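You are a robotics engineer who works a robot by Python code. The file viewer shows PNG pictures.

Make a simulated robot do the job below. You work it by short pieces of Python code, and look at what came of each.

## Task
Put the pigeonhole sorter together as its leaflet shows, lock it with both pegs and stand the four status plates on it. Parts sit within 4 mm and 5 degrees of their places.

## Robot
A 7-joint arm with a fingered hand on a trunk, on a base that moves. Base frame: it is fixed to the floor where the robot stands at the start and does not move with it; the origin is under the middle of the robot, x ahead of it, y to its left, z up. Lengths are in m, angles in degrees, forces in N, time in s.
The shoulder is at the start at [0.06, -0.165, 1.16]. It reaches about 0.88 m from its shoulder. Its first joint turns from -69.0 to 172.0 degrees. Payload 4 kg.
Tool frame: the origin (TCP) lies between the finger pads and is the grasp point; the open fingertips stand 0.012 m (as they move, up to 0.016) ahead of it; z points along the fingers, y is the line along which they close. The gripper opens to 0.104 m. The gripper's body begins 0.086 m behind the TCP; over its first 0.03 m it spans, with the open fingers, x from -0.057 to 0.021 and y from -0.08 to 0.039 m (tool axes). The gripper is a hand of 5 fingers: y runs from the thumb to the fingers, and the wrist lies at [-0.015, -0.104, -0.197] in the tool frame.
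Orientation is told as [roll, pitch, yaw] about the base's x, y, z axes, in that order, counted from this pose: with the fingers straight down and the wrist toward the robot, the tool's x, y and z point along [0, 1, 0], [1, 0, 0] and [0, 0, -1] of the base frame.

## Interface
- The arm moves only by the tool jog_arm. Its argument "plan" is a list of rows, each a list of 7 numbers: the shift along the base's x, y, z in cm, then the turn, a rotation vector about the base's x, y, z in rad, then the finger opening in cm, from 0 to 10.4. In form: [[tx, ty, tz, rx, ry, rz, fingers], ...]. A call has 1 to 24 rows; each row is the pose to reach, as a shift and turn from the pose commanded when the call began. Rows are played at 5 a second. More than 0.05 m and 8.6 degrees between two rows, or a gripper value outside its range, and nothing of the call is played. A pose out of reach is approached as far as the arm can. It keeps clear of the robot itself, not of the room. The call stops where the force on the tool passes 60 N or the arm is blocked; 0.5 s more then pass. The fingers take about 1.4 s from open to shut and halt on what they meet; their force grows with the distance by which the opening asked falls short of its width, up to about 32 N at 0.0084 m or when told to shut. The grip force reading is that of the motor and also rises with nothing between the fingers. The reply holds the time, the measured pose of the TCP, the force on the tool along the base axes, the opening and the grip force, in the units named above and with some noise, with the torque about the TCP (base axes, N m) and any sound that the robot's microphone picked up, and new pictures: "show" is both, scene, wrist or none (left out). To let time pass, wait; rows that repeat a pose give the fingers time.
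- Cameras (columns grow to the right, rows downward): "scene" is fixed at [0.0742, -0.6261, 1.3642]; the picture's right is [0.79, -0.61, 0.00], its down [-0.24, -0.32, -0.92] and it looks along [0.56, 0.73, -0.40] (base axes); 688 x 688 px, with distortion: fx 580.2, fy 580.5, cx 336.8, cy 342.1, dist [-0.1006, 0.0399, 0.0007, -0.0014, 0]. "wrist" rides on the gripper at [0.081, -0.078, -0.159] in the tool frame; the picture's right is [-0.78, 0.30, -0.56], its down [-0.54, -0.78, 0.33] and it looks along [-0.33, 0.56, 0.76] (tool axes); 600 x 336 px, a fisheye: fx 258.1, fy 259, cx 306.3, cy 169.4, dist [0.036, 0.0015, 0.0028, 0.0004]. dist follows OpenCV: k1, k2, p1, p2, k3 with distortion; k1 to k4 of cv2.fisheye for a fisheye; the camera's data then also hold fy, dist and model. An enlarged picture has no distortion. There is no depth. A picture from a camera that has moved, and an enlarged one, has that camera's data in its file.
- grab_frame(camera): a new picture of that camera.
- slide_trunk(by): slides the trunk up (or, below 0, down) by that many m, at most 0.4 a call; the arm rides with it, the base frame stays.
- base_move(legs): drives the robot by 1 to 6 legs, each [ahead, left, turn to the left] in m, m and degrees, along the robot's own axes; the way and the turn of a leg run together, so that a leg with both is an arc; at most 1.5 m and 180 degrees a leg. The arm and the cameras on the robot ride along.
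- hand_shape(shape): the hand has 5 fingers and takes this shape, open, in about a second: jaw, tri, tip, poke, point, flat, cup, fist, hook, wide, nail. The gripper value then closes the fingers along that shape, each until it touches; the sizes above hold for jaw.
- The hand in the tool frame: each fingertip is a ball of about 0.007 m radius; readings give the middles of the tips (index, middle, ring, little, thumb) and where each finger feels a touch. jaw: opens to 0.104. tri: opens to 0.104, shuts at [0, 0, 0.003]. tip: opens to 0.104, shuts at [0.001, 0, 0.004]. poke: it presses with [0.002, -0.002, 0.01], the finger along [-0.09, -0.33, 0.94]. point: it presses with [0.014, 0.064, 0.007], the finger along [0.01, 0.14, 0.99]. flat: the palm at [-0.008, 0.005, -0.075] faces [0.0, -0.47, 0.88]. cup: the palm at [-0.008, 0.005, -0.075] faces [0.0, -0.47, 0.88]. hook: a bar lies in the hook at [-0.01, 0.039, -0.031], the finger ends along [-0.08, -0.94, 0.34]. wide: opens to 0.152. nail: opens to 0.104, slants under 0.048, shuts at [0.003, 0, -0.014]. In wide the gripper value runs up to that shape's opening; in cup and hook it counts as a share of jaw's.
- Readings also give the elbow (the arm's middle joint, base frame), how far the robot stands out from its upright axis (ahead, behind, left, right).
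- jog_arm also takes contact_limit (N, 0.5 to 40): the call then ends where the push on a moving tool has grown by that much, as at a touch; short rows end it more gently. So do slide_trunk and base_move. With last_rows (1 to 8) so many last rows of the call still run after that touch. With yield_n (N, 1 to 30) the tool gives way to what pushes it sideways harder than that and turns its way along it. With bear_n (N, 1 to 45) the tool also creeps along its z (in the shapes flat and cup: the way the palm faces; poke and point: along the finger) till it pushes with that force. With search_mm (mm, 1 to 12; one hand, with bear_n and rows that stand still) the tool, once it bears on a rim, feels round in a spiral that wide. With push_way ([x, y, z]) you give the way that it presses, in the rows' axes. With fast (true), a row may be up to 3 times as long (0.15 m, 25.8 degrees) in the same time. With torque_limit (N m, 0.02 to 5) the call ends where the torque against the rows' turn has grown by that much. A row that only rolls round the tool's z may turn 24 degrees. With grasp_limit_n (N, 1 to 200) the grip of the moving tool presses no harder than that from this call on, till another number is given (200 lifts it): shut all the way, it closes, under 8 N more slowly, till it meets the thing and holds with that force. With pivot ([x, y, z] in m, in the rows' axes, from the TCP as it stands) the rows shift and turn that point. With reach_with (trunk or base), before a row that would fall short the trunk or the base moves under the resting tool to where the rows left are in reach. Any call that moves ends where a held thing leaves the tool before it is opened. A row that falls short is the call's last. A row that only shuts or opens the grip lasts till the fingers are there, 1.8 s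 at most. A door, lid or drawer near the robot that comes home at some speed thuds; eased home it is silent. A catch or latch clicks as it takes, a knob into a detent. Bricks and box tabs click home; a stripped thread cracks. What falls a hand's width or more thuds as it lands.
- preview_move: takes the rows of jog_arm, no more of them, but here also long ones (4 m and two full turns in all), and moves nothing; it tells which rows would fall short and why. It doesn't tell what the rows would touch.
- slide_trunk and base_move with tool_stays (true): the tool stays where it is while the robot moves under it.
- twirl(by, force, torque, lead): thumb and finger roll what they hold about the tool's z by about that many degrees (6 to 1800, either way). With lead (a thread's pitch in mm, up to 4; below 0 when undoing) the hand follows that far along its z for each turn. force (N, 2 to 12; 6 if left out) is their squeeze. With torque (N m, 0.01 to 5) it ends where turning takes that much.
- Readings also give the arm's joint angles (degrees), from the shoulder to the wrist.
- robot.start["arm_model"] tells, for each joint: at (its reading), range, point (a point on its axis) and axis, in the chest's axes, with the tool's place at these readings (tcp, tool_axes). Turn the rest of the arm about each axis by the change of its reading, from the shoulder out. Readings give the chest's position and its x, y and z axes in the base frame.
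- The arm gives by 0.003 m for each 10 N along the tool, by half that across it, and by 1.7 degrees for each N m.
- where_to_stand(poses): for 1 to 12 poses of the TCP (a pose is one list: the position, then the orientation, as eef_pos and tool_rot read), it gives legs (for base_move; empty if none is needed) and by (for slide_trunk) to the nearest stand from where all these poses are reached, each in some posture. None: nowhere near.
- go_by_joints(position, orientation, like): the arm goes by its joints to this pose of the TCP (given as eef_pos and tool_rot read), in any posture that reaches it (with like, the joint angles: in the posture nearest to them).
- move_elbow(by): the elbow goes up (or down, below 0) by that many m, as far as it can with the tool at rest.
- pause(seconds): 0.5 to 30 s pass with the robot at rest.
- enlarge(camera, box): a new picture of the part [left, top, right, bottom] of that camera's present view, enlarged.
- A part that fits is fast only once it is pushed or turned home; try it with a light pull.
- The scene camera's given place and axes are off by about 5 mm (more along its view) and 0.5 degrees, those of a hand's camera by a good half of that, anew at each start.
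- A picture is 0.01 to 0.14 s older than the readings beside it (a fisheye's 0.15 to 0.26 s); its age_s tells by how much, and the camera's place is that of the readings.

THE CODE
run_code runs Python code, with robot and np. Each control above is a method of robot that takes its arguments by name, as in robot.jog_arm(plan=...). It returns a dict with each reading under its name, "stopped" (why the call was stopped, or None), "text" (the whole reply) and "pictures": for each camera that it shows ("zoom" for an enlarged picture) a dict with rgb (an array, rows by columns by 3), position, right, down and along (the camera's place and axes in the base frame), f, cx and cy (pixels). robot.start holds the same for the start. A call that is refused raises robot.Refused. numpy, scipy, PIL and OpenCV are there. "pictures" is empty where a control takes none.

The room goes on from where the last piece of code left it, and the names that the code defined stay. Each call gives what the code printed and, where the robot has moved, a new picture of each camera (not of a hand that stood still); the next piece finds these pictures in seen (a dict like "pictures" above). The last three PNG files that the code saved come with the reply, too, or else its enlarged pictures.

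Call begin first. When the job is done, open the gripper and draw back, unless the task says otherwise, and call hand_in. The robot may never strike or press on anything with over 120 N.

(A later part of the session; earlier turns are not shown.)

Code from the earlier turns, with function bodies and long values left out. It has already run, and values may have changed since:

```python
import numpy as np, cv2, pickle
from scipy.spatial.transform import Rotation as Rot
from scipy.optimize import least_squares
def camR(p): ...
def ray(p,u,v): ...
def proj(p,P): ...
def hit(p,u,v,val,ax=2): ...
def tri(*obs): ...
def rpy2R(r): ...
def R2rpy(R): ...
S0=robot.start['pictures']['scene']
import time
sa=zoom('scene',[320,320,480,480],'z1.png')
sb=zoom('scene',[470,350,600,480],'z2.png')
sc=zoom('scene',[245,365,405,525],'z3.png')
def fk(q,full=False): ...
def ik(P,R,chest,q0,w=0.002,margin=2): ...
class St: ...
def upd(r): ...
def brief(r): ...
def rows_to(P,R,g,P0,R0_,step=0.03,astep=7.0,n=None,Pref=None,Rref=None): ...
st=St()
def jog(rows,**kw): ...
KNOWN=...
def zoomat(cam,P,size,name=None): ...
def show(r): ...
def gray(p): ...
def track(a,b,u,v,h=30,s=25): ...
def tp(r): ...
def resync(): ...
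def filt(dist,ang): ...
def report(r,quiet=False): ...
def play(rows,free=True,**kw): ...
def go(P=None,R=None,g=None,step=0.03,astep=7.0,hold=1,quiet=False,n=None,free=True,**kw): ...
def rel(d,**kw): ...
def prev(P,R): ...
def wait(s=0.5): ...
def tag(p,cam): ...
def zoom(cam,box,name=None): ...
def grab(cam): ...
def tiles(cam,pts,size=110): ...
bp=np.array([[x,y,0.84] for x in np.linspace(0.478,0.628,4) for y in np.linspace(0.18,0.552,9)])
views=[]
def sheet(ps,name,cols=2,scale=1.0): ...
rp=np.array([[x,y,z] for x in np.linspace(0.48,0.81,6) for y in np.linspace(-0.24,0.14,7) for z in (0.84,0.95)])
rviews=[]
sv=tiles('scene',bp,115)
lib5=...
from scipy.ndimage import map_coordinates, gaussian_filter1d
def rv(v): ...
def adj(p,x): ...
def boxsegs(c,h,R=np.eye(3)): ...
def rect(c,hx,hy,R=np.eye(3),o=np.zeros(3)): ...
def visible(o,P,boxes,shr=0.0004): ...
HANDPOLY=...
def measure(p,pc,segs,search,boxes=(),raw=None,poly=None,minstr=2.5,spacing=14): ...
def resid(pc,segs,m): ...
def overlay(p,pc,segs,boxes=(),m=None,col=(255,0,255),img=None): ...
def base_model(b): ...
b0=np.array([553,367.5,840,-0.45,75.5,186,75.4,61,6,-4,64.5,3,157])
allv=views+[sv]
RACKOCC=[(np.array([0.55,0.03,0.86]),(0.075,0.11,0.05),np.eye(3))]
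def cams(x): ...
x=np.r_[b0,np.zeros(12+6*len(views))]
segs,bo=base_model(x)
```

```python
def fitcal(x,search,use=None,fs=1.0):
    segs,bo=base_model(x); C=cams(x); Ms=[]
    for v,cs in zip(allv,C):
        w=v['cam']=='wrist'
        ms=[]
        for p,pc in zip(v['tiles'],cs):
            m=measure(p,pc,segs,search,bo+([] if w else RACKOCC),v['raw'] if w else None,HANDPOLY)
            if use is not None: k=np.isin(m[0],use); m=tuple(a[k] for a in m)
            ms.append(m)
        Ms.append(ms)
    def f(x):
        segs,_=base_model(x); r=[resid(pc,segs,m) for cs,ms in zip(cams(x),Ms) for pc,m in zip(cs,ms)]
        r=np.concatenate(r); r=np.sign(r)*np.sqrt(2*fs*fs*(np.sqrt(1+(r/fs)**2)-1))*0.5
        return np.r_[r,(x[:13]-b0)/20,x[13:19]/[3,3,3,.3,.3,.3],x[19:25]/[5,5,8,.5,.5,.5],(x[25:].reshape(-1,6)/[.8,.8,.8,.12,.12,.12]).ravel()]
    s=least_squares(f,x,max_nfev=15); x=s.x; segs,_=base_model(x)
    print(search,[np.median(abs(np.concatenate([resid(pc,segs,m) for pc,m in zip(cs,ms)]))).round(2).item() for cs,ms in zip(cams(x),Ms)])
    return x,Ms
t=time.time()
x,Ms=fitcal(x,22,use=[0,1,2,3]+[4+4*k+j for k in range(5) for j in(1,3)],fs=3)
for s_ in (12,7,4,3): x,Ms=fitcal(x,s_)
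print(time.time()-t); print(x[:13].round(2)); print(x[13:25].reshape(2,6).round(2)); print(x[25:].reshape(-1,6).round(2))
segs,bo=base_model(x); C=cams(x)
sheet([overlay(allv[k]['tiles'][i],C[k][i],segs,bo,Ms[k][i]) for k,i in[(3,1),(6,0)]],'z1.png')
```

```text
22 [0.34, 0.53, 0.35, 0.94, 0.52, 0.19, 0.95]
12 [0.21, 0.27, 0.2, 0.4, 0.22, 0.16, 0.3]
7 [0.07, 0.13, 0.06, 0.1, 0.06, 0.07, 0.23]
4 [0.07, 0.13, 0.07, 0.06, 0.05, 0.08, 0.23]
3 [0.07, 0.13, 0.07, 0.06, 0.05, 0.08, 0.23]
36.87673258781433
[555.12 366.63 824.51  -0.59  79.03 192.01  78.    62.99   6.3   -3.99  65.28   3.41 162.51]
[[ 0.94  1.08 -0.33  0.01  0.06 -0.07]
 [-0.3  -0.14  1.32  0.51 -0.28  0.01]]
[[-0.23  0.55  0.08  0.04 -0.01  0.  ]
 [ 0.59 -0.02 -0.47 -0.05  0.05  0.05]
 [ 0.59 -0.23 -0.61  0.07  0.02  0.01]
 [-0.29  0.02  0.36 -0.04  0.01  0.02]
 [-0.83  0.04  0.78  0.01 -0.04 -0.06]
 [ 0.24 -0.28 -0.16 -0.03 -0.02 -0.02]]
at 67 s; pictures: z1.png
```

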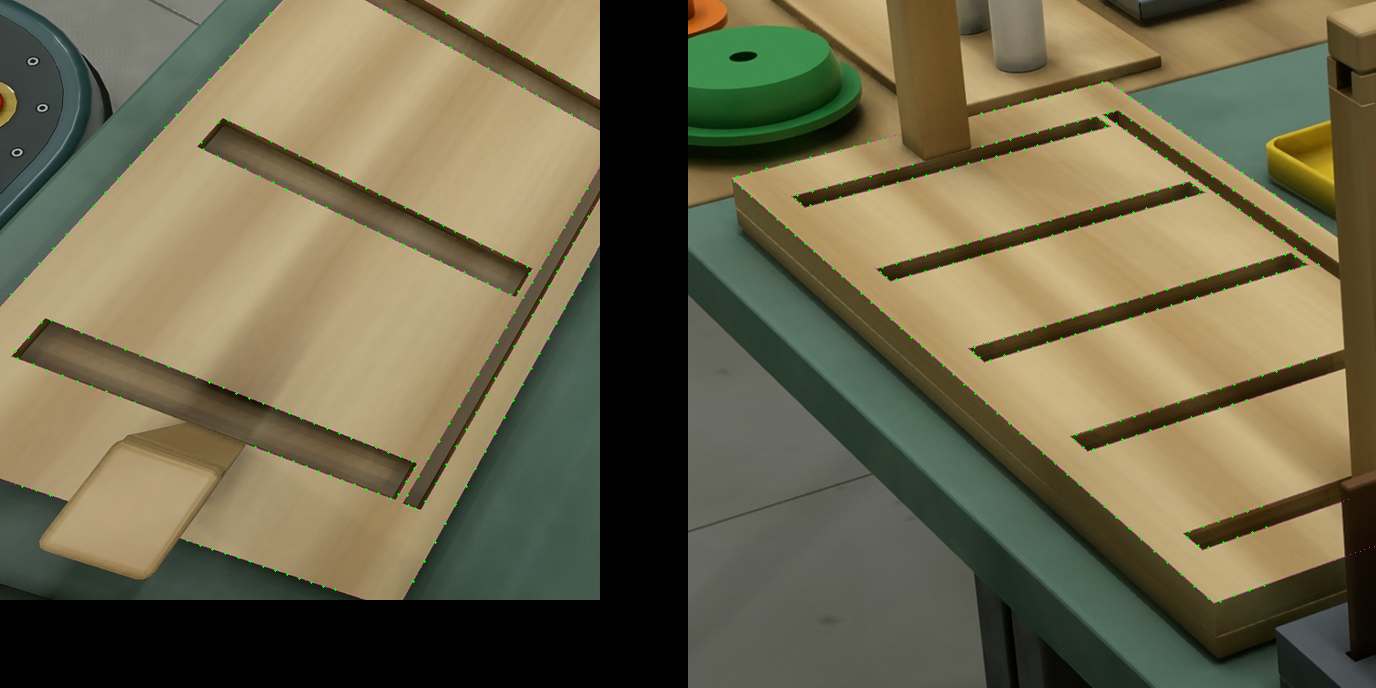

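```python
BASE=x[:13].copy(); CW=x[13:19].copy(); CS=x[19:25].copy()
def cc(p): return adj(p,CS if p.get('cam','scene')=='scene' else CW)
pickle.dump((BASE,CW,CS),open('cal.pkl','wb'))
sa['cam']=sb['cam']=sc['cam']='scene'
a,b_,c_=cc(sa),cc(sb),cc(sc)
for Z in (0.8245,):
    for n,p,uv in [('div5 foot F-',a,(378,577)),('div5 foot F+',a,(357,563)),('div5 foot B',a,(612,468)),('back foot',b_,(316,573)),('top foot',b_,(478,574)),('top foot2',b_,(495,563)),('rack BR',b_,(537,568)),('sh8 F',c_,(361,516)),('sh8 B',c_,(643,385)),('sh1 F',c_,(73,266)),('rackFL',c_,(17,245)),('yel L',c_,(429,523)),('yel R',c_,(563,634)),('blue L',c_,(563,459))]:
        print(n,(hit(p,*uv,Z)*1000).round(1))
for n,p,uv,val,ax in [('div5 top F',a,(391,279),hit(a,378,577,Z)[1],1),('div5 top B',a,(637,184),hit(a,378,577,Z)[1],1),('back top',b_,(365,216),hit(b_,316,573,Z)[0],0),('top top',b_,(551,166),hit(b_,478,574,Z)[0],0),('sh8 top',c_,(361,378),hit(c_,361,516,Z)[1],1),('yel top',c_,(562,565),hit(c_,563,634,Z)[0],0)]:
    print(n,(hit(p,*uv,val,ax)*1000).round(1))
print([len(v['tiles']) for v in rviews])
sheet(rviews[0]['tiles'],'z1.png',cols=3,scale=0.6)
```

```text
div5 foot F- [634.3 -90.4 824.5]
div5 foot F+ [634.3 -79.1 824.5]
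div5 foot B [760.8 -93.9 824.5]
back foot [ 775.8 -221.3  824.5]
top foot [ 815.  -252.1  824.5]
top foot2 [ 824.3 -252.1  824.5]
rack BR [ 832.3 -261.5  824.5]
sh8 F [487.6 -74.6 824.5]
sh8 B [617.2 -77.4 824.5]
sh1 F [491.1 122.5 824.5]
rackFL [481.2 150.1 824.5]
yel L [503.8 -91.8 824.5]
yel R [ 503.2 -162.   824.5]
blue L [563.9 -93.  824.5]
div5 top F [631.3 -90.4 951.4]
div5 top B [761.9 -90.4 949.4]
back top [ 775.8 -217.7  948.4]
top top [ 815.  -250.   965.8]
sh8 top [487.9 -74.6 881.4]
yel top [ 503.2 -160.3  851.1]
[10, 8, 10, 9, 8]
at 67 s; pictures: z1.png
```

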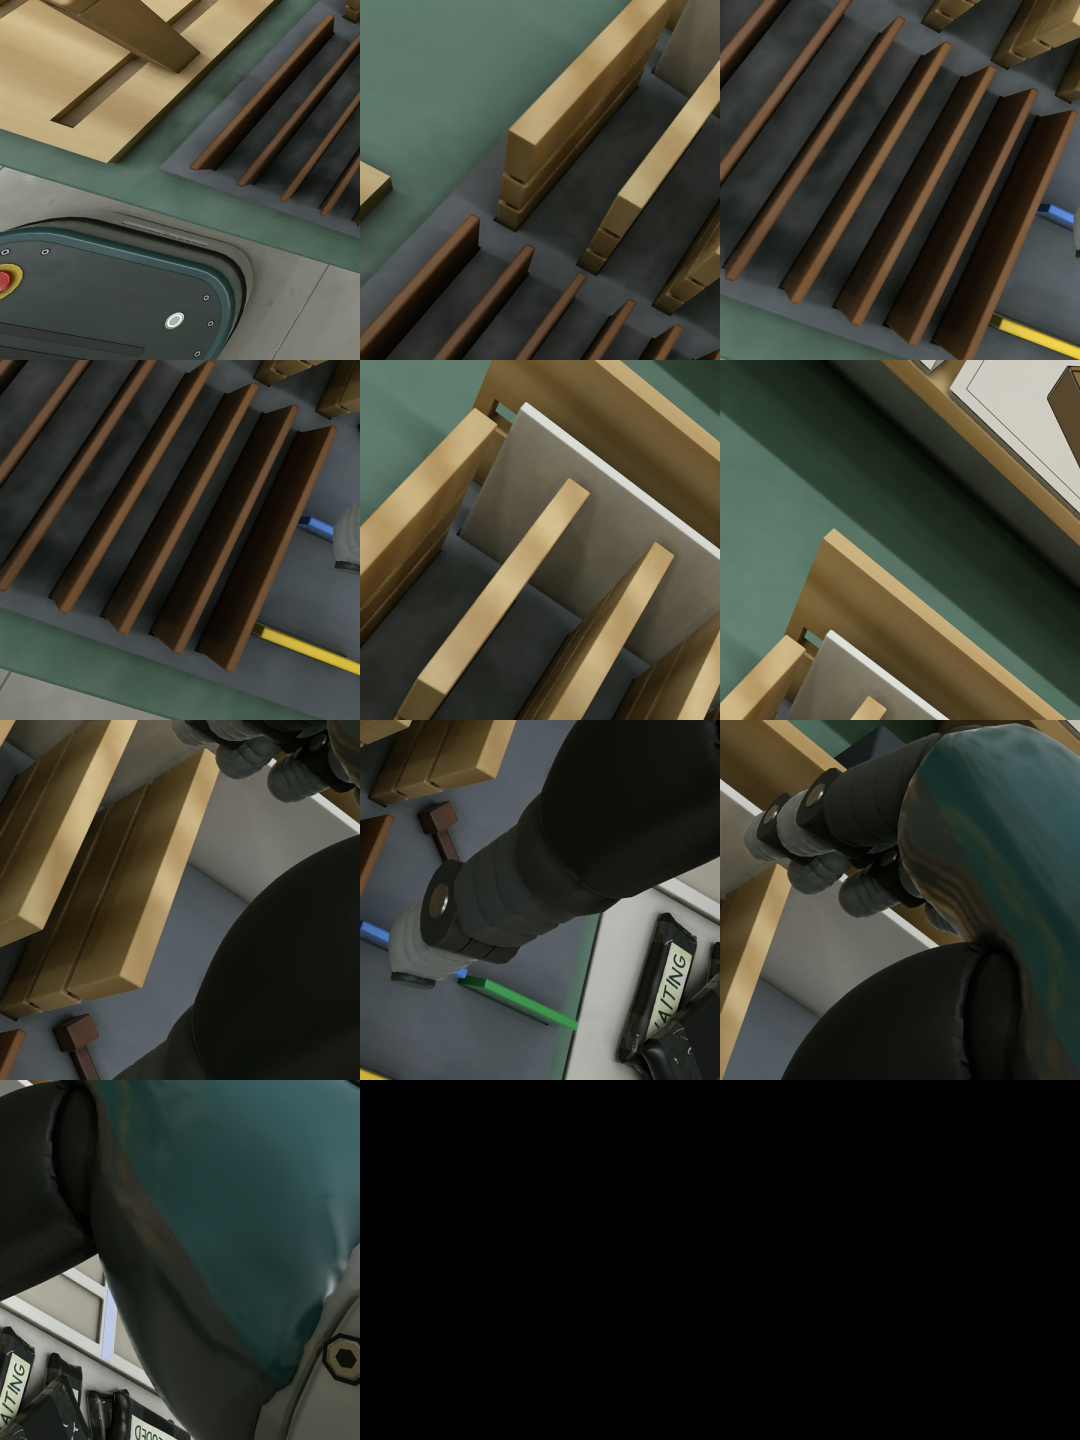

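```python
T=[cc(p) for p in rviews[0]['tiles']]
k=1/0.6
def w(i,X,Y): return (T[i],(X-360*(i%3))*k,(Y-360*(i//3))*k)
for n,o1,o2 in [('div1 top F-',w(1,532,147),(a,61,88)),('div1 top F+',w(1,510,131),(a,45,81)),('div2 top F-',w(1,641,207),(a,134,131)),('div2 top B-',w(4,590,491),(a,366,59)),('back top L',w(4,525,404),(a,326,15)),('div5 top F-',w(6,139,988),(a,391,279)),('div5 top B-',w(6,220,767),(a,637,184)),('rack FL',w(0,161,168),(c_,17,245)),('sh1 top B',w(1,475,216),(c_,330,52)),('sh8 top F',w(3,232,670),(c_,358,375))]:
    P,e=tri(o1,o2); print(n,(P*1000).round(1),e[0])
```

```text
div1 top F- [638.  108.7 952.7] 0.1
div1 top F+ [638.9 119.5 952. ] 0.7
div2 top F- [637.9  59.3 951.9] 1.0
div2 top B- [762.6  56.5 952. ] 1.6
back top L [782.8 102.7 952. ] 1.7
div5 top F- [633.3 -90.3 951.6] 1.6
div5 top B- [755.8 -94.8 952.6] 0.4
rack FL [482.1 149.7 824.2] 1.1
sh1 top B [620.  120.6 881.5] 1.0
sh8 top F [488.3 -74.5 882.6] 1.3
at 67 s; pictures: none, as the robot has not moved
```

```python
lib6 = r'''
_E=[(a,(a+1)%3,(a+2)%3,s1,s2) for a in range(3) for s1 in(-1,1) for s2 in(-1,1)]
_EA=np.array([np.eye(3)[a] for a,b,d,s1,s2 in _E]); _N1=np.array([np.eye(3)[b]*s1 for a,b,d,s1,s2 in _E]); _N2=np.array([np.eye(3)[d]*s2 for a,b,d,s1,s2 in _E])
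def rbox(c,h,R,o,r=0.001):
    """edges of a rounded box as seen from o; also how many of each edge's faces look at o"""
    h=np.array(h); oo=R.T@(o-c); nn=_N1+_N2; mid=nn*(h-r)
    f1=(_N1@oo>abs(_N1)@h); f2=(_N2@oo>abs(_N2)@h); k=f1.astype(int)+f2
    v=oo-mid; n=np.cross(_EA,v); n/=np.linalg.norm(n,axis=1)[:,None]+1e-12; n*=np.sign((n*nn).sum(1))[:,None]
    n=np.where((k==1)[:,None],n,nn/np.sqrt(2)); mid=mid+r*n; L=_EA*(h-r)
    return np.stack([mid-L,mid+L],1)@R.T+c,k
def model_segs(boxes,o,r=0.001):
    S=[];K=[]
    for c,h,R in boxes:
        s,k=rbox(c,h,R,o,r); S.append(s); K.append(k)
    return np.concatenate(S),np.concatenate(K)
def sel(m,k): return tuple(a[k] for a in m)
def soft(r,fs): return np.sign(r)*np.sqrt(2*fs*fs*(np.sqrt(1+(r/fs)**2)-1))
def cauchy(r,fs): return np.sign(r)*fs*np.sqrt(np.log1p((r/fs)**2))
'''
open('lib6.py','w').write(lib6); exec(lib6)
ZT=0.8245
names=[f'd{i}' for i in range(1,6)]+[f's{i}' for i in range(1,9)]+['back','top','yel','red','blue','green']
kind=['d']*5+['s']*8+['b','t']+['p']*4
dims0={'d':[62,5.5,952],'s':[63,2.2,882],'b':[2.5,161,952],'t':[6,192,968],'p':[2.2,34,851]}
ca,sn=np.cos(np.radians(-1.3)),np.sin(np.radians(-1.3))
pos0=[[700.3-1.15*i,112.7-50*i] for i in range(5)]+[[555.5-0.65*i,122.3-28*i] for i in range(8)]+[[779.5,-58],[822,-60],[505,-127],[503,-209],[565,-128],[563,-210]]
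y0=np.r_[np.concatenate([dims0[k] for k in 'dsbtp']),1.0,np.array([[*p,-1.3,0] for p in pos0]).ravel()]
def rack_boxes(y):
    D={k:y[3*i:3*i+3]/1000 for i,k in enumerate('dsbtp')}; out=[]
    for i,k in enumerate(kind):
        px,py,yaw,lean=y[16+4*i:20+4*i]; R=rv([0,0,yaw])@rv([lean,0,0] if k in 'ds' else [0,lean,0])
        hz=(D[k][2]-ZT+0.005)/2
        out.append((np.array([px/1000,py/1000,ZT-0.005])+R@[0,0,hz],(D[k][0],D[k][1],hz),R))
    return out
RACKBOX=(np.array([0.657,-0.055,ZT-0.011]),(0.172,0.204,0.011),rv([0,0,-1.3]))
svr=tiles('scene',rp,115)
bx=rack_boxes(y0)
def ov(p,bx,occ=(),m=None,pc=None,r=0.001):
    pc=cc(p) if pc is None else pc; S,K=model_segs(bx,pc['position'],r); return overlay(p,pc,S[K>0],list(bx)+list(occ),m)
z=zoom('scene',[240,290,590,590])
sheet([ov(z,bx,[RACKBOX]),ov(rviews[3]['tiles'][2],bx,[RACKBOX])],'z1.png')
```

```text
at 67 s; pictures: z1.png
```

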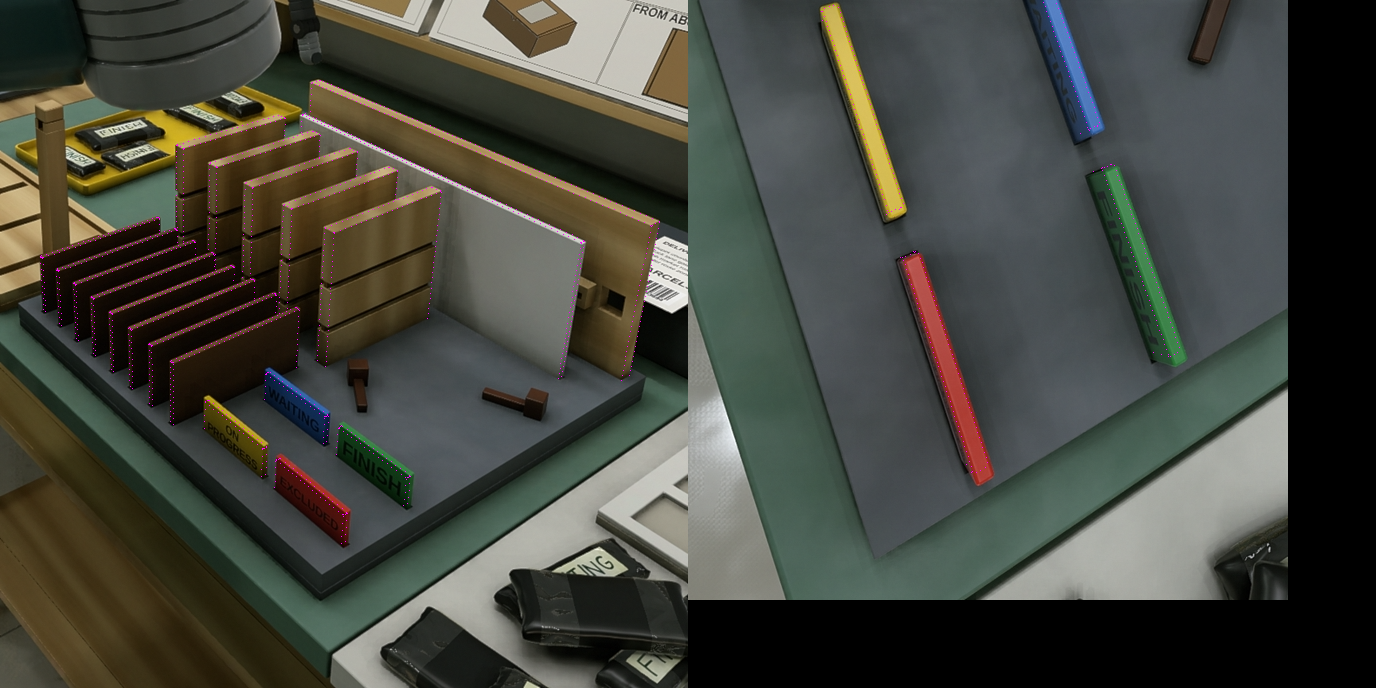

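```python
RV=rviews+[svr]; NP=len(y0)
def vcam(v,p,d): return adj(p,(CS if v['cam']=='scene' else CW)+d)
def fitrack(y,search,fs=0.7):
    bx=rack_boxes(y); Ms=[]
    for k,v in enumerate(RV):
        d=y[NP+6*k:NP+6*k+6]; w=v['cam']=='wrist'; ms=[]
        S,K=model_segs(bx,vcam(v,v['raw'],d)['position'],y[15]/1000); use=np.where(K==1)[0]
        for p in v['tiles']:
            m=measure(p,vcam(v,p,d),S[use],search,[(c,np.array(h)-0.0003,R) for c,h,R in bx]+[RACKBOX],v['raw'] if w else None,HANDPOLY,spacing=22)
            ms.append((use[m[0]],)+m[1:])
        Ms.append(ms)
    def fv(y,k,bx):
        v=RV[k]; d=y[NP+6*k:NP+6*k+6]; pc=vcam(v,v['raw'],d); S,K=model_segs(bx,pc['position'],y[15]/1000)
        ex={a:pc[a] for a in('position','right','down','along')}
        return np.concatenate([resid({**p,**ex},S,m) for p,m in zip(v['tiles'],Ms[k])])
    def f(y):
        bx=rack_boxes(y); r=np.concatenate([fv(y,k,bx) for k in range(len(RV))])
        sig=np.array([[.8,.8,.8,.12,.12,.12]]*len(rviews)+[[1.5,1.5,1.5,.1,.1,.1]])
        return np.r_[cauchy(r,fs)*0.7,(y[:NP]-y0)/5,(y[NP:].reshape(-1,6)/sig).ravel()]
    y=least_squares(f,y,max_nfev=7).x
    print(search,[np.median(abs(fv(y,k,rack_boxes(y)))).round(2).item() for k in range(len(RV))])
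    return y,Ms
y=np.r_[y0,np.zeros(6*len(RV))]
t=time.time()
for s_,fs in ((9,2),(5,1),(3,0.5)): y,Ms=fitrack(y,s_,fs)
print(time.time()-t); print(y[:15].reshape(5,3).round(2),y[15])
for n,v in zip(names,y[16:NP].reshape(-1,4)): print(n,v.round(2))
print(y[NP:].reshape(-1,6).round(2))
```

```text
9 [0.28, 0.27, 0.25, 0.23, 0.26, 0.19]
5 [0.2, 0.16, 0.18, 0.21, 0.19, 0.13]
3 [0.19, 0.15, 0.15, 0.18, 0.16, 0.12]
108.70893406867981
[[ 62.52   6.01 952.78]
 [ 63.95   2.35 883.65]
 [  2.98 162.05 952.17]
 [  6.24 192.16 968.82]
 [  2.9   34.46 850.06]] 0.9212270239353602
d1 [700.62 113.29  -1.2    0.02]
d2 [699.51  63.38  -1.24   0.05]
d3 [698.39  13.21  -1.24  -0.01]
d4 [697.3  -36.79  -1.22  -0.01]
d5 [696.29 -86.79  -1.23  -0.  ]
s1 [555.73 121.06  -1.18  -0.37]
s2 [555.13  93.48  -1.24   0.12]
s3 [554.54  65.57  -1.21   0.23]
s4 [553.93  37.53  -1.21   0.2 ]
s5 [553.31   9.59  -1.2    0.23]
s6 [552.7  -18.44  -1.19   0.21]
s7 [552.1  -46.47  -1.2    0.2 ]
s8 [551.49 -74.53  -1.22   0.18]
back [779.08 -58.52  -1.2   -0.02]
top [822.25 -59.43  -1.19  -0.14]
yel [ 505.78 -127.74   -1.41   -1.17]
red [ 503.81 -210.69   -0.72   -1.21]
blue [ 565.47 -129.22   -1.2    -0.66]
green [ 563.64 -212.35   -1.16   -0.45]
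[[-0.86  0.42 -0.18  0.03  0.02  0.06]
 [ 0.46 -0.65 -0.96 -0.01  0.01 -0.04]
 [-0.22  0.88  0.41  0.02  0.01  0.  ]
 [ 0.26 -0.28 -0.76 -0.06 -0.07  0.01]
 [-0.14  0.69  1.03  0.11  0.01 -0.06]
 [ 0.88 -1.1   0.49  0.02  0.01 -0.02]]
at 67 s; pictures: none, as the robot has not moved
```

```python
RK=dict(zip(names,rack_boxes(y))); YR=y.copy(); pickle.dump((BASE,CW,CS,RK,YR),open('cal.pkl','wb'))
SC=cc(dict(S0,cam='scene'))['position']
P=np.array([0.62,-0.02,1.10])
d=P-SC; d/=np.linalg.norm(d); zt=np.array([0,0,-1.]); zt-=d*(d@zt); zt/=np.linalg.norm(zt)
Rside=np.c_[d,np.cross(zt,d),zt]; print(R2rpy(Rside)); print(prev(P,Rside))
go(P,Rside,g=0.02)
r=upd(robot.move_elbow(by=0.12)); print(r['text'])
```

```text
[-17.9479   0.     -42.0317]
every row is in reach
t 71.4 P [0.6203, -0.0182, 1.0981] rpy [-17.9, 0.2, -42.2] F [-0.3, -0.3, -0.5] M [-0.05, 0.03, -0.03] w 0.0195 gf 0.0 q [130.8, 44.2, -118.1, 109.6, 82.3, -104.2, 90.5]   
t: 72.8
eef_pos: [0.6197, -0.0187, 1.0989]
tool_rot: [-17.8, 0.2, -41.9]
wrist_force: [-0.3, -0.1, 0.1]
moment: [0.02, 0.02, 0.0]
grip_width: 0.0195
grip_force: 0.0
shape: jaw
fingertips: [[0.0061, 0.017, 0.0045], [-0.0107, 0.0173, 0.0045], [-0.0273, 0.0178, -0.0009], [-0.0433, 0.0187, -0.0123], [-0.0005, -0.0182, 0.003]]
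joint angles: [150.3, 29.8, -146.6, 109.6, 96.9, -81.7, 90.4]
elbow: [0.3454, -0.1056, 1.4119]
out of reach, approached as far as the arm can: row 1
trunk travel left (down, up): [-0.655, 0.255]
robot x, y, heading: [0.121, 0.2202, 0.2]
stands out: [0.559, 0.24, 0.24, 0.405]
chest position: [0.1231, 0.2172, 1.1605]
chest axes: [[1.0, 0.0036, -0.0023], [-0.0036, 1.0, 0.0025], [0.0023, -0.0025, 1.0]]
at 73 s; pictures: scene, wrist
```

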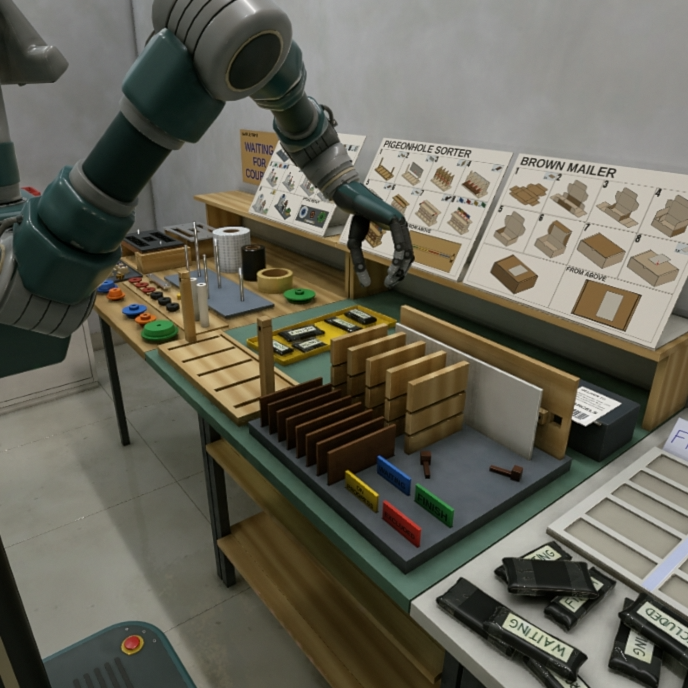

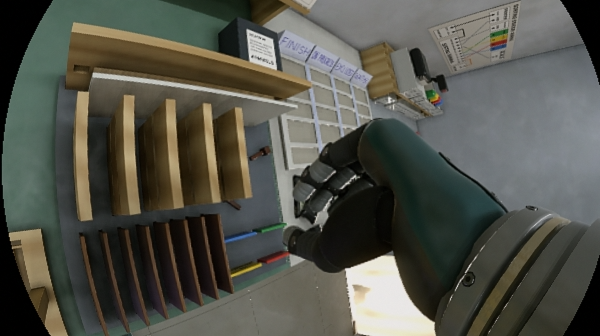

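```python
resync()
def ortho(p,O,ex,ey,xr,yr,s=4000,grid=0.01):
    """picture warped onto a plane: O + a*ex + b*ey; b grows downward"""
    a=np.arange(xr[0],xr[1],1/s); b=np.arange(yr[0],yr[1],1/s); A,B=np.meshgrid(a,b)
    uv=proj(cc(p),O+A.reshape(-1,1)*np.array(ex)+B.reshape(-1,1)*np.array(ey)).astype(np.float32).reshape(*A.shape,2)
    I=cv2.remap(p['rgb'],uv[...,0],uv[...,1],cv2.INTER_LINEAR); I=(255*(I/255.)**0.7).astype(np.uint8)
    if grid:
        J=I.copy()
        for g in np.arange(np.ceil(xr[0]/grid)*grid,xr[1],grid):
            u=int(round((g-xr[0])*s)); cv2.line(J,(u,0),(u,J.shape[0]),(255,0,0) if abs(g)<1e-6 else (0,255,255),1)
        for g in np.arange(np.ceil(yr[0]/grid)*grid,yr[1],grid):
            v=int(round((g-yr[0])*s)); cv2.line(J,(0,v),(J.shape[1],v),(255,0,0) if abs(g)<1e-6 else (0,255,255),1)
        I=cv2.addWeighted(I,0.65,J,0.35,0)
    return I
def handpic():
    p=zoomat('scene',st.C+st.CR@[0,0,-0.045],115); return ortho(p,st.C,st.CR[:,1],st.CR[:,2],(-0.06,0.06),(-0.11,0.02),s=3500)
def grip(g,n=3,**kw):
    st.g=g; r=play([[0,0,0,0,0,0,g*100]]*n,free=False,**kw); return r
ims=[]
for sh in ('jaw','tri','tip'):
    if sh!='jaw': upd(robot.hand_shape(shape=sh))
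    for g in (0.02,0.005):
        r=grip(g); wait(); print(sh,g,r['grip_width'],r['fingertips']); ims.append(handpic())
sheet([ims[i] for i in (0,2,4,1,3,5)],'z1.png',cols=3)
```

```text
jaw 0.02 0.0195 [[0.0061, 0.017, 0.0045], [-0.0107, 0.0173, 0.0045], [-0.0273, 0.0178, -0.0009], [-0.0433, 0.0187, -0.0123], [-0.0005, -0.0182, 0.003]]
jaw 0.005 0.0061 [[0.0057, 0.0106, 0.0039], [-0.0106, 0.0097, 0.0037], [-0.0262, 0.0092, -0.0001], [-0.0429, 0.0128, -0.0122], [-0.0004, -0.0097, 0.0027]]
tri 0.02 0.0196 [[0.0091, 0.0167, 0.0042], [-0.0088, 0.0169, 0.0041], [-0.0256, -0.0072, -0.0549], [-0.0369, -0.0075, -0.062], [-0.0002, -0.0178, 0.0024]]
tri 0.005 0.0056 [[0.0089, 0.0097, 0.0039], [-0.0085, 0.009, 0.003], [-0.0254, -0.0069, -0.0566], [-0.0354, -0.0073, -0.0618], [0.0007, -0.0107, 0.0036]]
tip 0.02 0.0159 [[0.0009, 0.0159, 0.0041], [-0.0093, -0.0027, -0.0472], [-0.0247, -0.0074, -0.0552], [-0.0354, -0.0073, -0.0618], [0.0003, -0.0175, 0.0025]]
tip 0.005 0.0044 [[0.0002, 0.0103, 0.0039], [-0.0094, -0.0042, -0.0468], [-0.025, -0.0065, -0.0567], [-0.037, -0.0078, -0.0613], [0.0008, -0.0098, 0.0026]]
at 87 s; pictures: scene, wrist, z1.png
```

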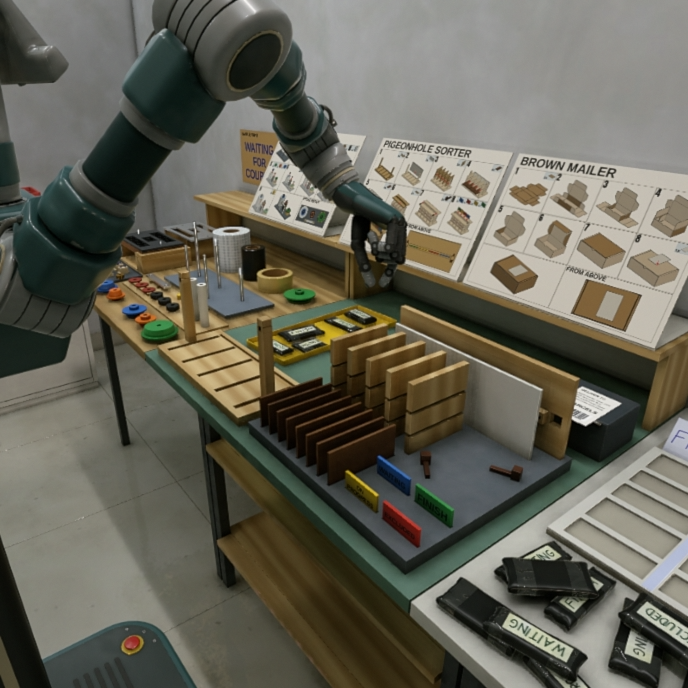

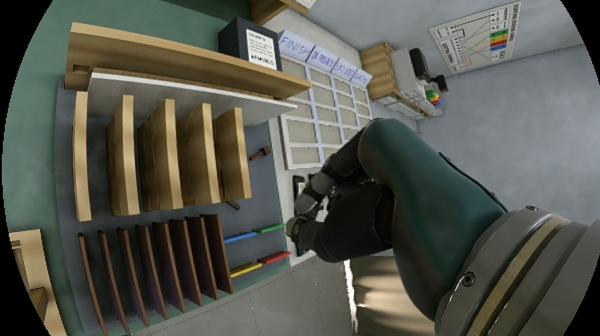

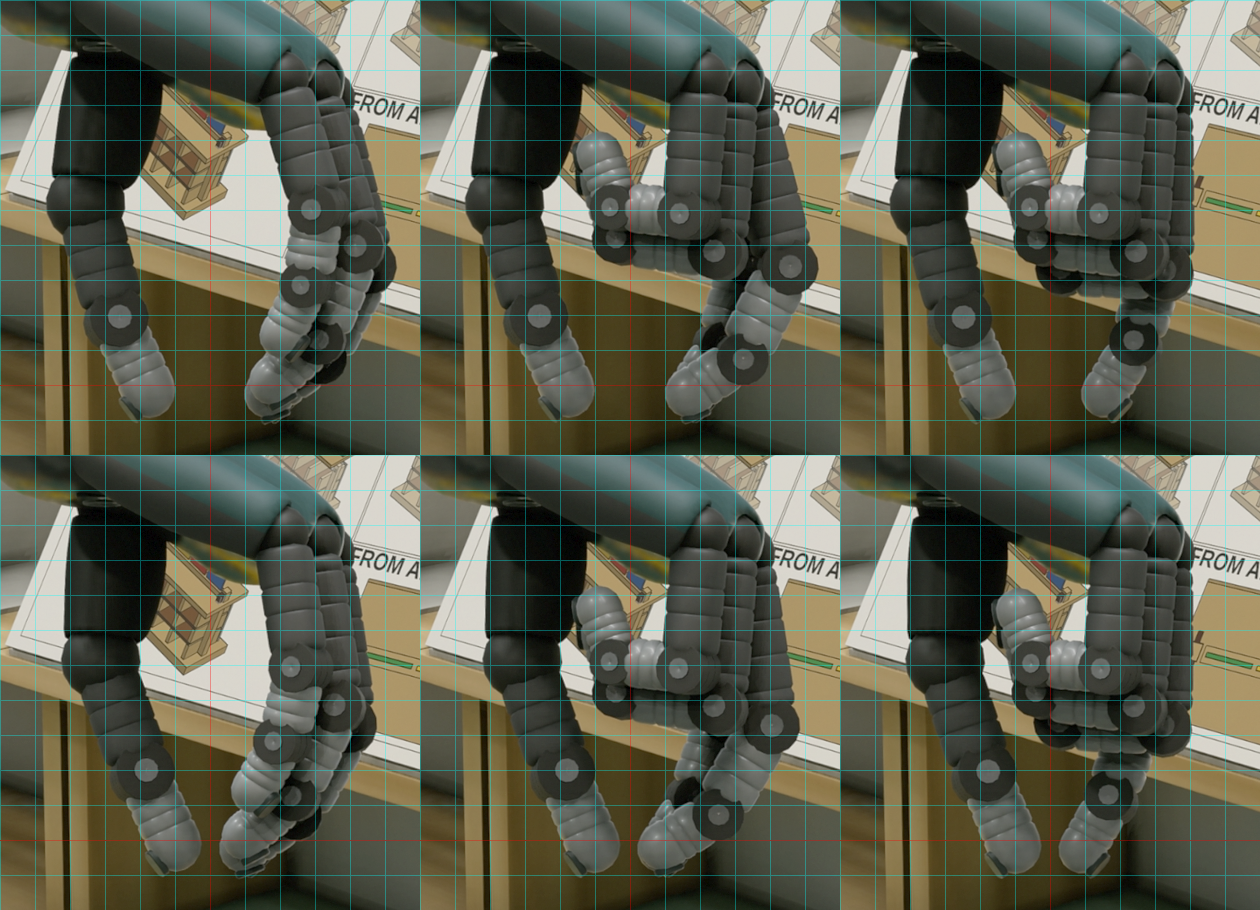

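```python
Bo=BASE[:3]/1000; BR=rv([0,0,BASE[3]])
def B(x,y,z=0): return Bo+BR@np.array([x,y,z])/1000
ex,ey,ez=BR.T
p=zoomat('scene',B(-14,-172,150),60); 
i1=ortho(p,B(-14,-172.5,150),-ey,-ez,(-0.025,0.025),(-0.03,0.03),s=8000,grid=0.005)
p=zoomat('scene',B(-79,-160,0),70)
i2=ortho(p,B(-79,-192,0),-ey,-ez,(-0.04,0.01),(-0.02,0.04),s=8000,grid=0.005)
c,h,R=RK['d5']; O=c-R[:,0]*h[0]; O[2]=ZT
p=zoomat('scene',O+[0,0,0.055],90)
i3=ortho(p,O,-R[:,1],-R[:,2],(-0.025,0.025),(-0.09,-0.02),s=8000,grid=0.005)
sheet([i1,i2,i3],'z1.png',cols=3)
```

```text
at 87 s; pictures: z1.png
```

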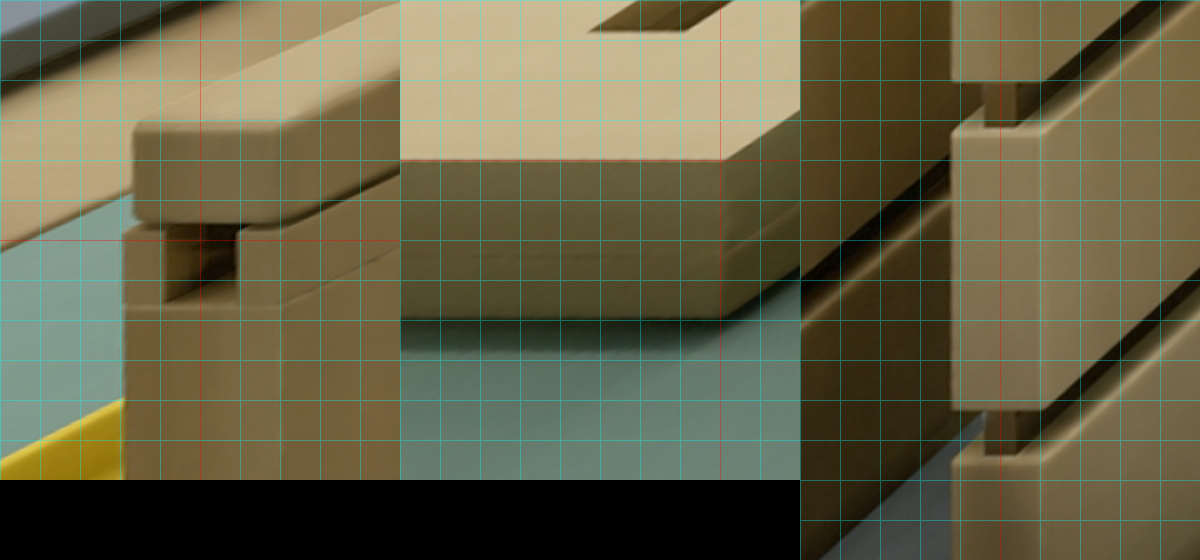

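```python
def yawof(R): return np.degrees(np.arctan2(R[1,0],R[0,0]))
c,h,R=RK['back']; Pg=np.array([c[0],c[1],0.948]); Rg=rpy2R([0,0,-1.2])
print(prev(Pg+[0,0,0.10],Rg))
go(Pg+[0,0,0.10],Rg,g=0.016)
print(prev(Pg,Rg))
go(Pg+[0,0,0.03],Rg,hold=2); r=wait(); print(r['text'])
a=zoomat('scene',Pg,110); b=zoomat('wrist',Pg+[0,0,0.02],110)
sheet([a,b],'z1.png')
```

```text
every row is in reach
t 89.1 P [0.7789, -0.0583, 1.0498] rpy [-0.4, 0.1, -1.3] F [0.8, -0.1, 0.2] M [-0.01, 0.0, 0.01] w 0.0158 gf 0.0 q [118.9, 52.2, -118.3, 85.2, 85.9, -55.8, 36.8]   
every row is in reach
t 90.5 P [0.7798, -0.0575, 0.9764] rpy [0.0, -0.2, -1.4] F [0.6, 0.7, -0.5] M [0.04, -0.07, 0.0] w 0.0158 gf 0.1 q [112.3, 52.7, -120.7, 87.0, 79.4, -48.1, 42.5]   
t: 91.0
eef_pos: [0.7795, -0.0573, 0.9765]
tool_rot: [0.0, -0.2, -1.3]
wrist_force: [0.3, -0.3, -0.7]
mean force: [-0.19, 0.11, 0.01]
moment: [-0.02, 0.02, -0.03]
grip_width: 0.0158
grip_force: 0.1
shape: tip
fingertips: [[0.0014, 0.0152, 0.0044], [-0.0094, -0.0042, -0.0468], [-0.025, -0.0065, -0.0567], [-0.037, -0.0078, -0.0613], [0.0, -0.0162, 0.0033]]
joint angles: [112.3, 52.7, -120.7, 87.1, 79.4, -48.1, 42.5]
elbow: [0.387, -0.2028, 1.2356]
trunk travel left (down, up): [-0.655, 0.255]
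robot x, y, heading: [0.121, 0.2201, 0.2]
stands out: [0.701, 0.24, 0.24, 0.505]
chest position: [0.1222, 0.2165, 1.1625]
chest axes: [[1.0, 0.0037, -0.0028], [-0.0037, 1.0, 0.0032], [0.0028, -0.0032, 1.0]]
at 91 s; pictures: scene, wrist, z1.png
```

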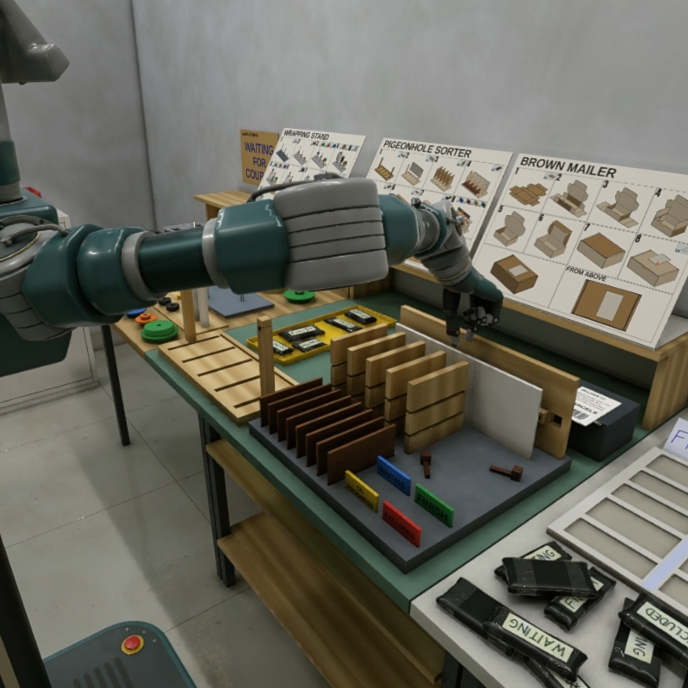

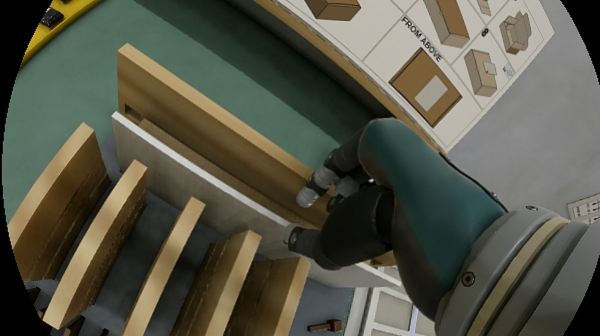

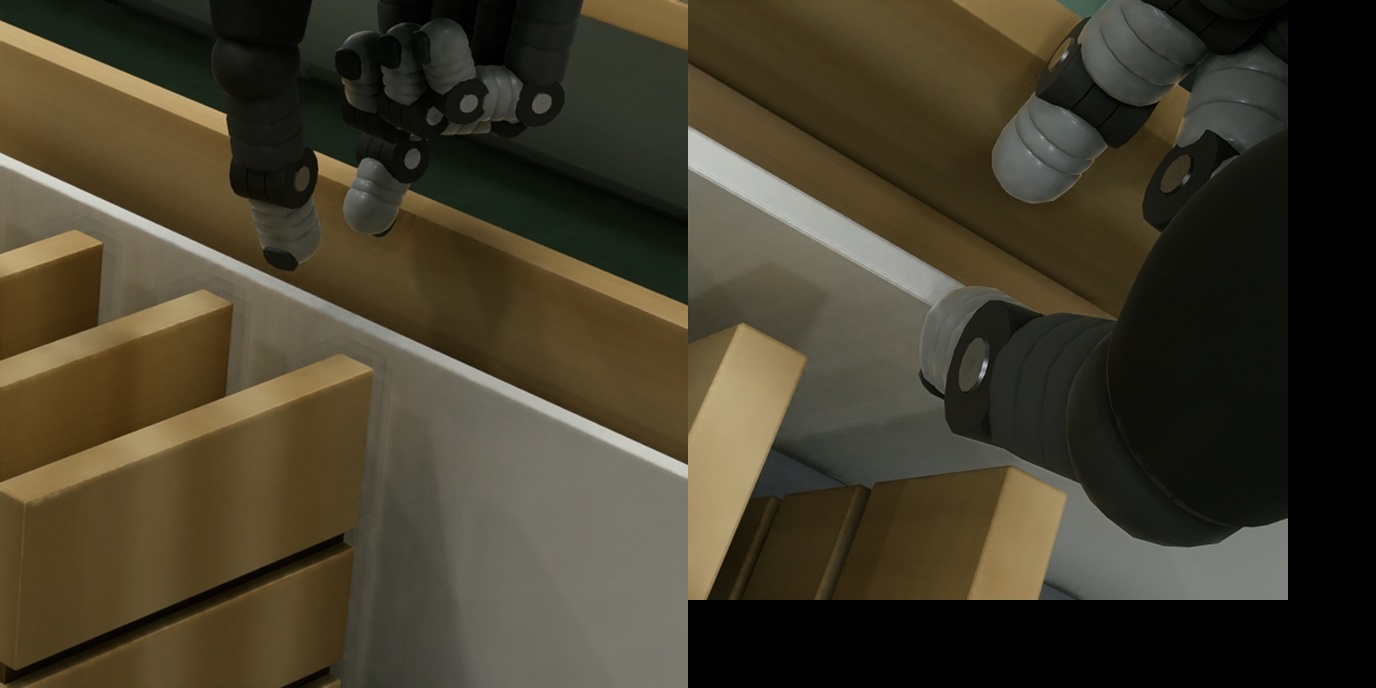

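```python
Pt,e=tri((cc(a),368,208),(cc(b),343,163)); print(Pt,e, st.C+st.CR@np.array(st.r['fingertips'][0]), st.C)
r=go(Pg,Rg,g=0.015,step=0.005,contact_limit=4); print(r['text'])
a=zoomat('scene',Pg,110); b=zoomat('wrist',Pg,110)
sheet([a,b],'z1.png')
```

```text
[ 0.7959 -0.0565  0.9745] [np.float64(0.3), np.float64(0.3)] [ 0.7946 -0.057   0.9729] [ 0.7794 -0.0581  0.9773]
t 92.8 P [0.7784, -0.0587, 0.9482] rpy [0.0, -0.2, -1.4] F [-1.0, -0.3, 0.0] M [-0.01, 0.01, -0.01] w 0.0149 gf 0.0 q [109.1, 53.0, -121.0, 87.2, 76.2, -45.4, 44.7]   
t: 92.8
eef_pos: [0.7784, -0.0587, 0.9482]
tool_rot: [0.0, -0.2, -1.4]
wrist_force: [-1.0, -0.3, 0.0]
moment: [-0.01, 0.01, -0.01]
grip_width: 0.0149
grip_force: 0.0
shape: tip
fingertips: [[0.0012, 0.0145, 0.004], [-0.0094, -0.0042, -0.0468], [-0.025, -0.0065, -0.0567], [-0.037, -0.0078, -0.0613], [0.0003, -0.0153, 0.0036]]
joint angles: [109.1, 53.0, -121.0, 87.2, 76.2, -45.4, 44.7]
elbow: [0.3907, -0.2054, 1.2228]
joints allow a turn about the tool's z of: [130.0, -90.0]
trunk travel left (down, up): [-0.655, 0.255]
robot x, y, heading: [0.121, 0.2201, 0.2]
stands out: [0.7, 0.24, 0.24, 0.506]
chest position: [0.1222, 0.2165, 1.1625]
chest axes: [[1.0, 0.0037, -0.0027], [-0.0037, 1.0, 0.0032], [0.0028, -0.0032, 1.0]]
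at 93 s; pictures: scene, wrist, z1.png
```

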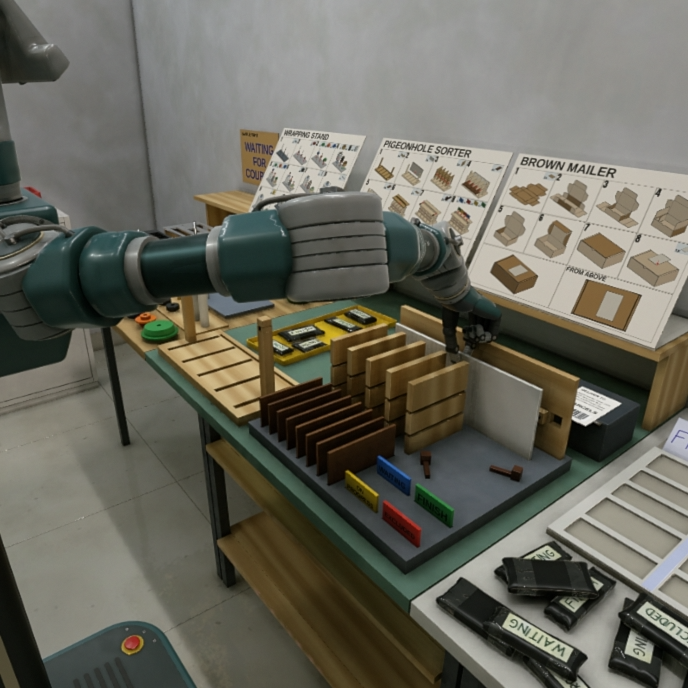

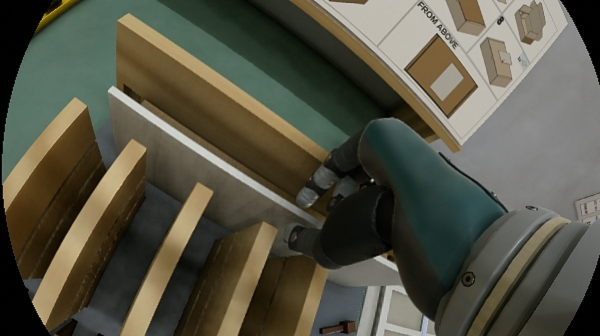

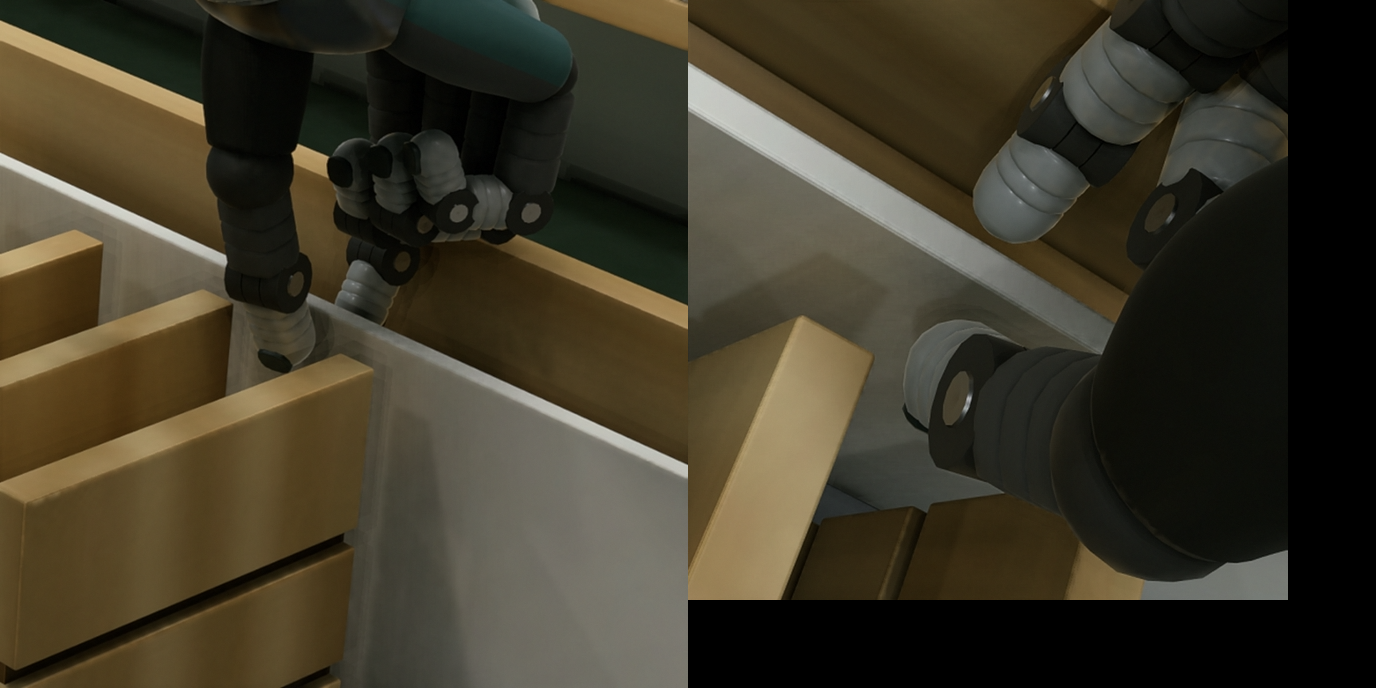

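```python
def fing(r):
    print('  w',r['grip_width'],'gf',r['grip_force'],'tips',r['fingertips'],[l for l in r['text'].split('\n') if l.split(':')[0] not in KNOWN],'meanF',r.get('mean force'),'M',r['moment'])
go(st.C+[0,0,-0.001],quiet=True)
r=grip(0.0,n=4,grasp_limit_n=16); r=wait(1); fing(r)
r=rel([0,0,0.007],step=0.002,free=False); r=wait(1); fing(r)
a=zoomat('scene',Pg+[0,-0.05,-0.05],200); b=zoomat('wrist',Pg,110)
sheet([a,b],'z1.png')
```

```text
w 0.0015 gf 15.9 tips [[0.0035, 0.0086, 0.004], [-0.009, -0.003, -0.0587], [-0.0258, -0.0043, -0.0663], [-0.0363, -0.005, -0.071], [0.0008, -0.007, 0.0038]] ['touch: [[0.0037, 0.0041, 0.0039], -, -, -, [0.0006, -0.0023, 0.003]]'] meanF [0.3, 0.03, 0.07] M [0.01, -0.01, -0.03]
t 98.3 P [0.7778, -0.0594, 0.9539] rpy [0.0, -0.2, -1.4] F [-0.2, -1.2, -2.0] M [-0.01, 0.0, 0.01] w 0.0015 gf 16.3 q [109.7, 53.3, -120.6, 87.5, 76.6, -46.3, 44.3]   
    ['touch: [[0.0025, 0.004, 0.0041], -, -, -, [0.0012, -0.0022, 0.0025]]']
  w 0.0018 gf 16.0 tips [[0.0035, 0.0086, 0.004], [-0.009, -0.003, -0.0587], [-0.0258, -0.0043, -0.0663], [-0.0363, -0.005, -0.071], [0.0014, -0.0071, 0.0033]] ['touch: [[0.0035, 0.0033, 0.0045], -, -, -, [0.0014, -0.0017, 0.0035]]'] meanF [0.16, -0.38, -1.76] M [0.01, 0.05, 0.03]
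at 99 s; pictures: scene, wrist, z1.png
```

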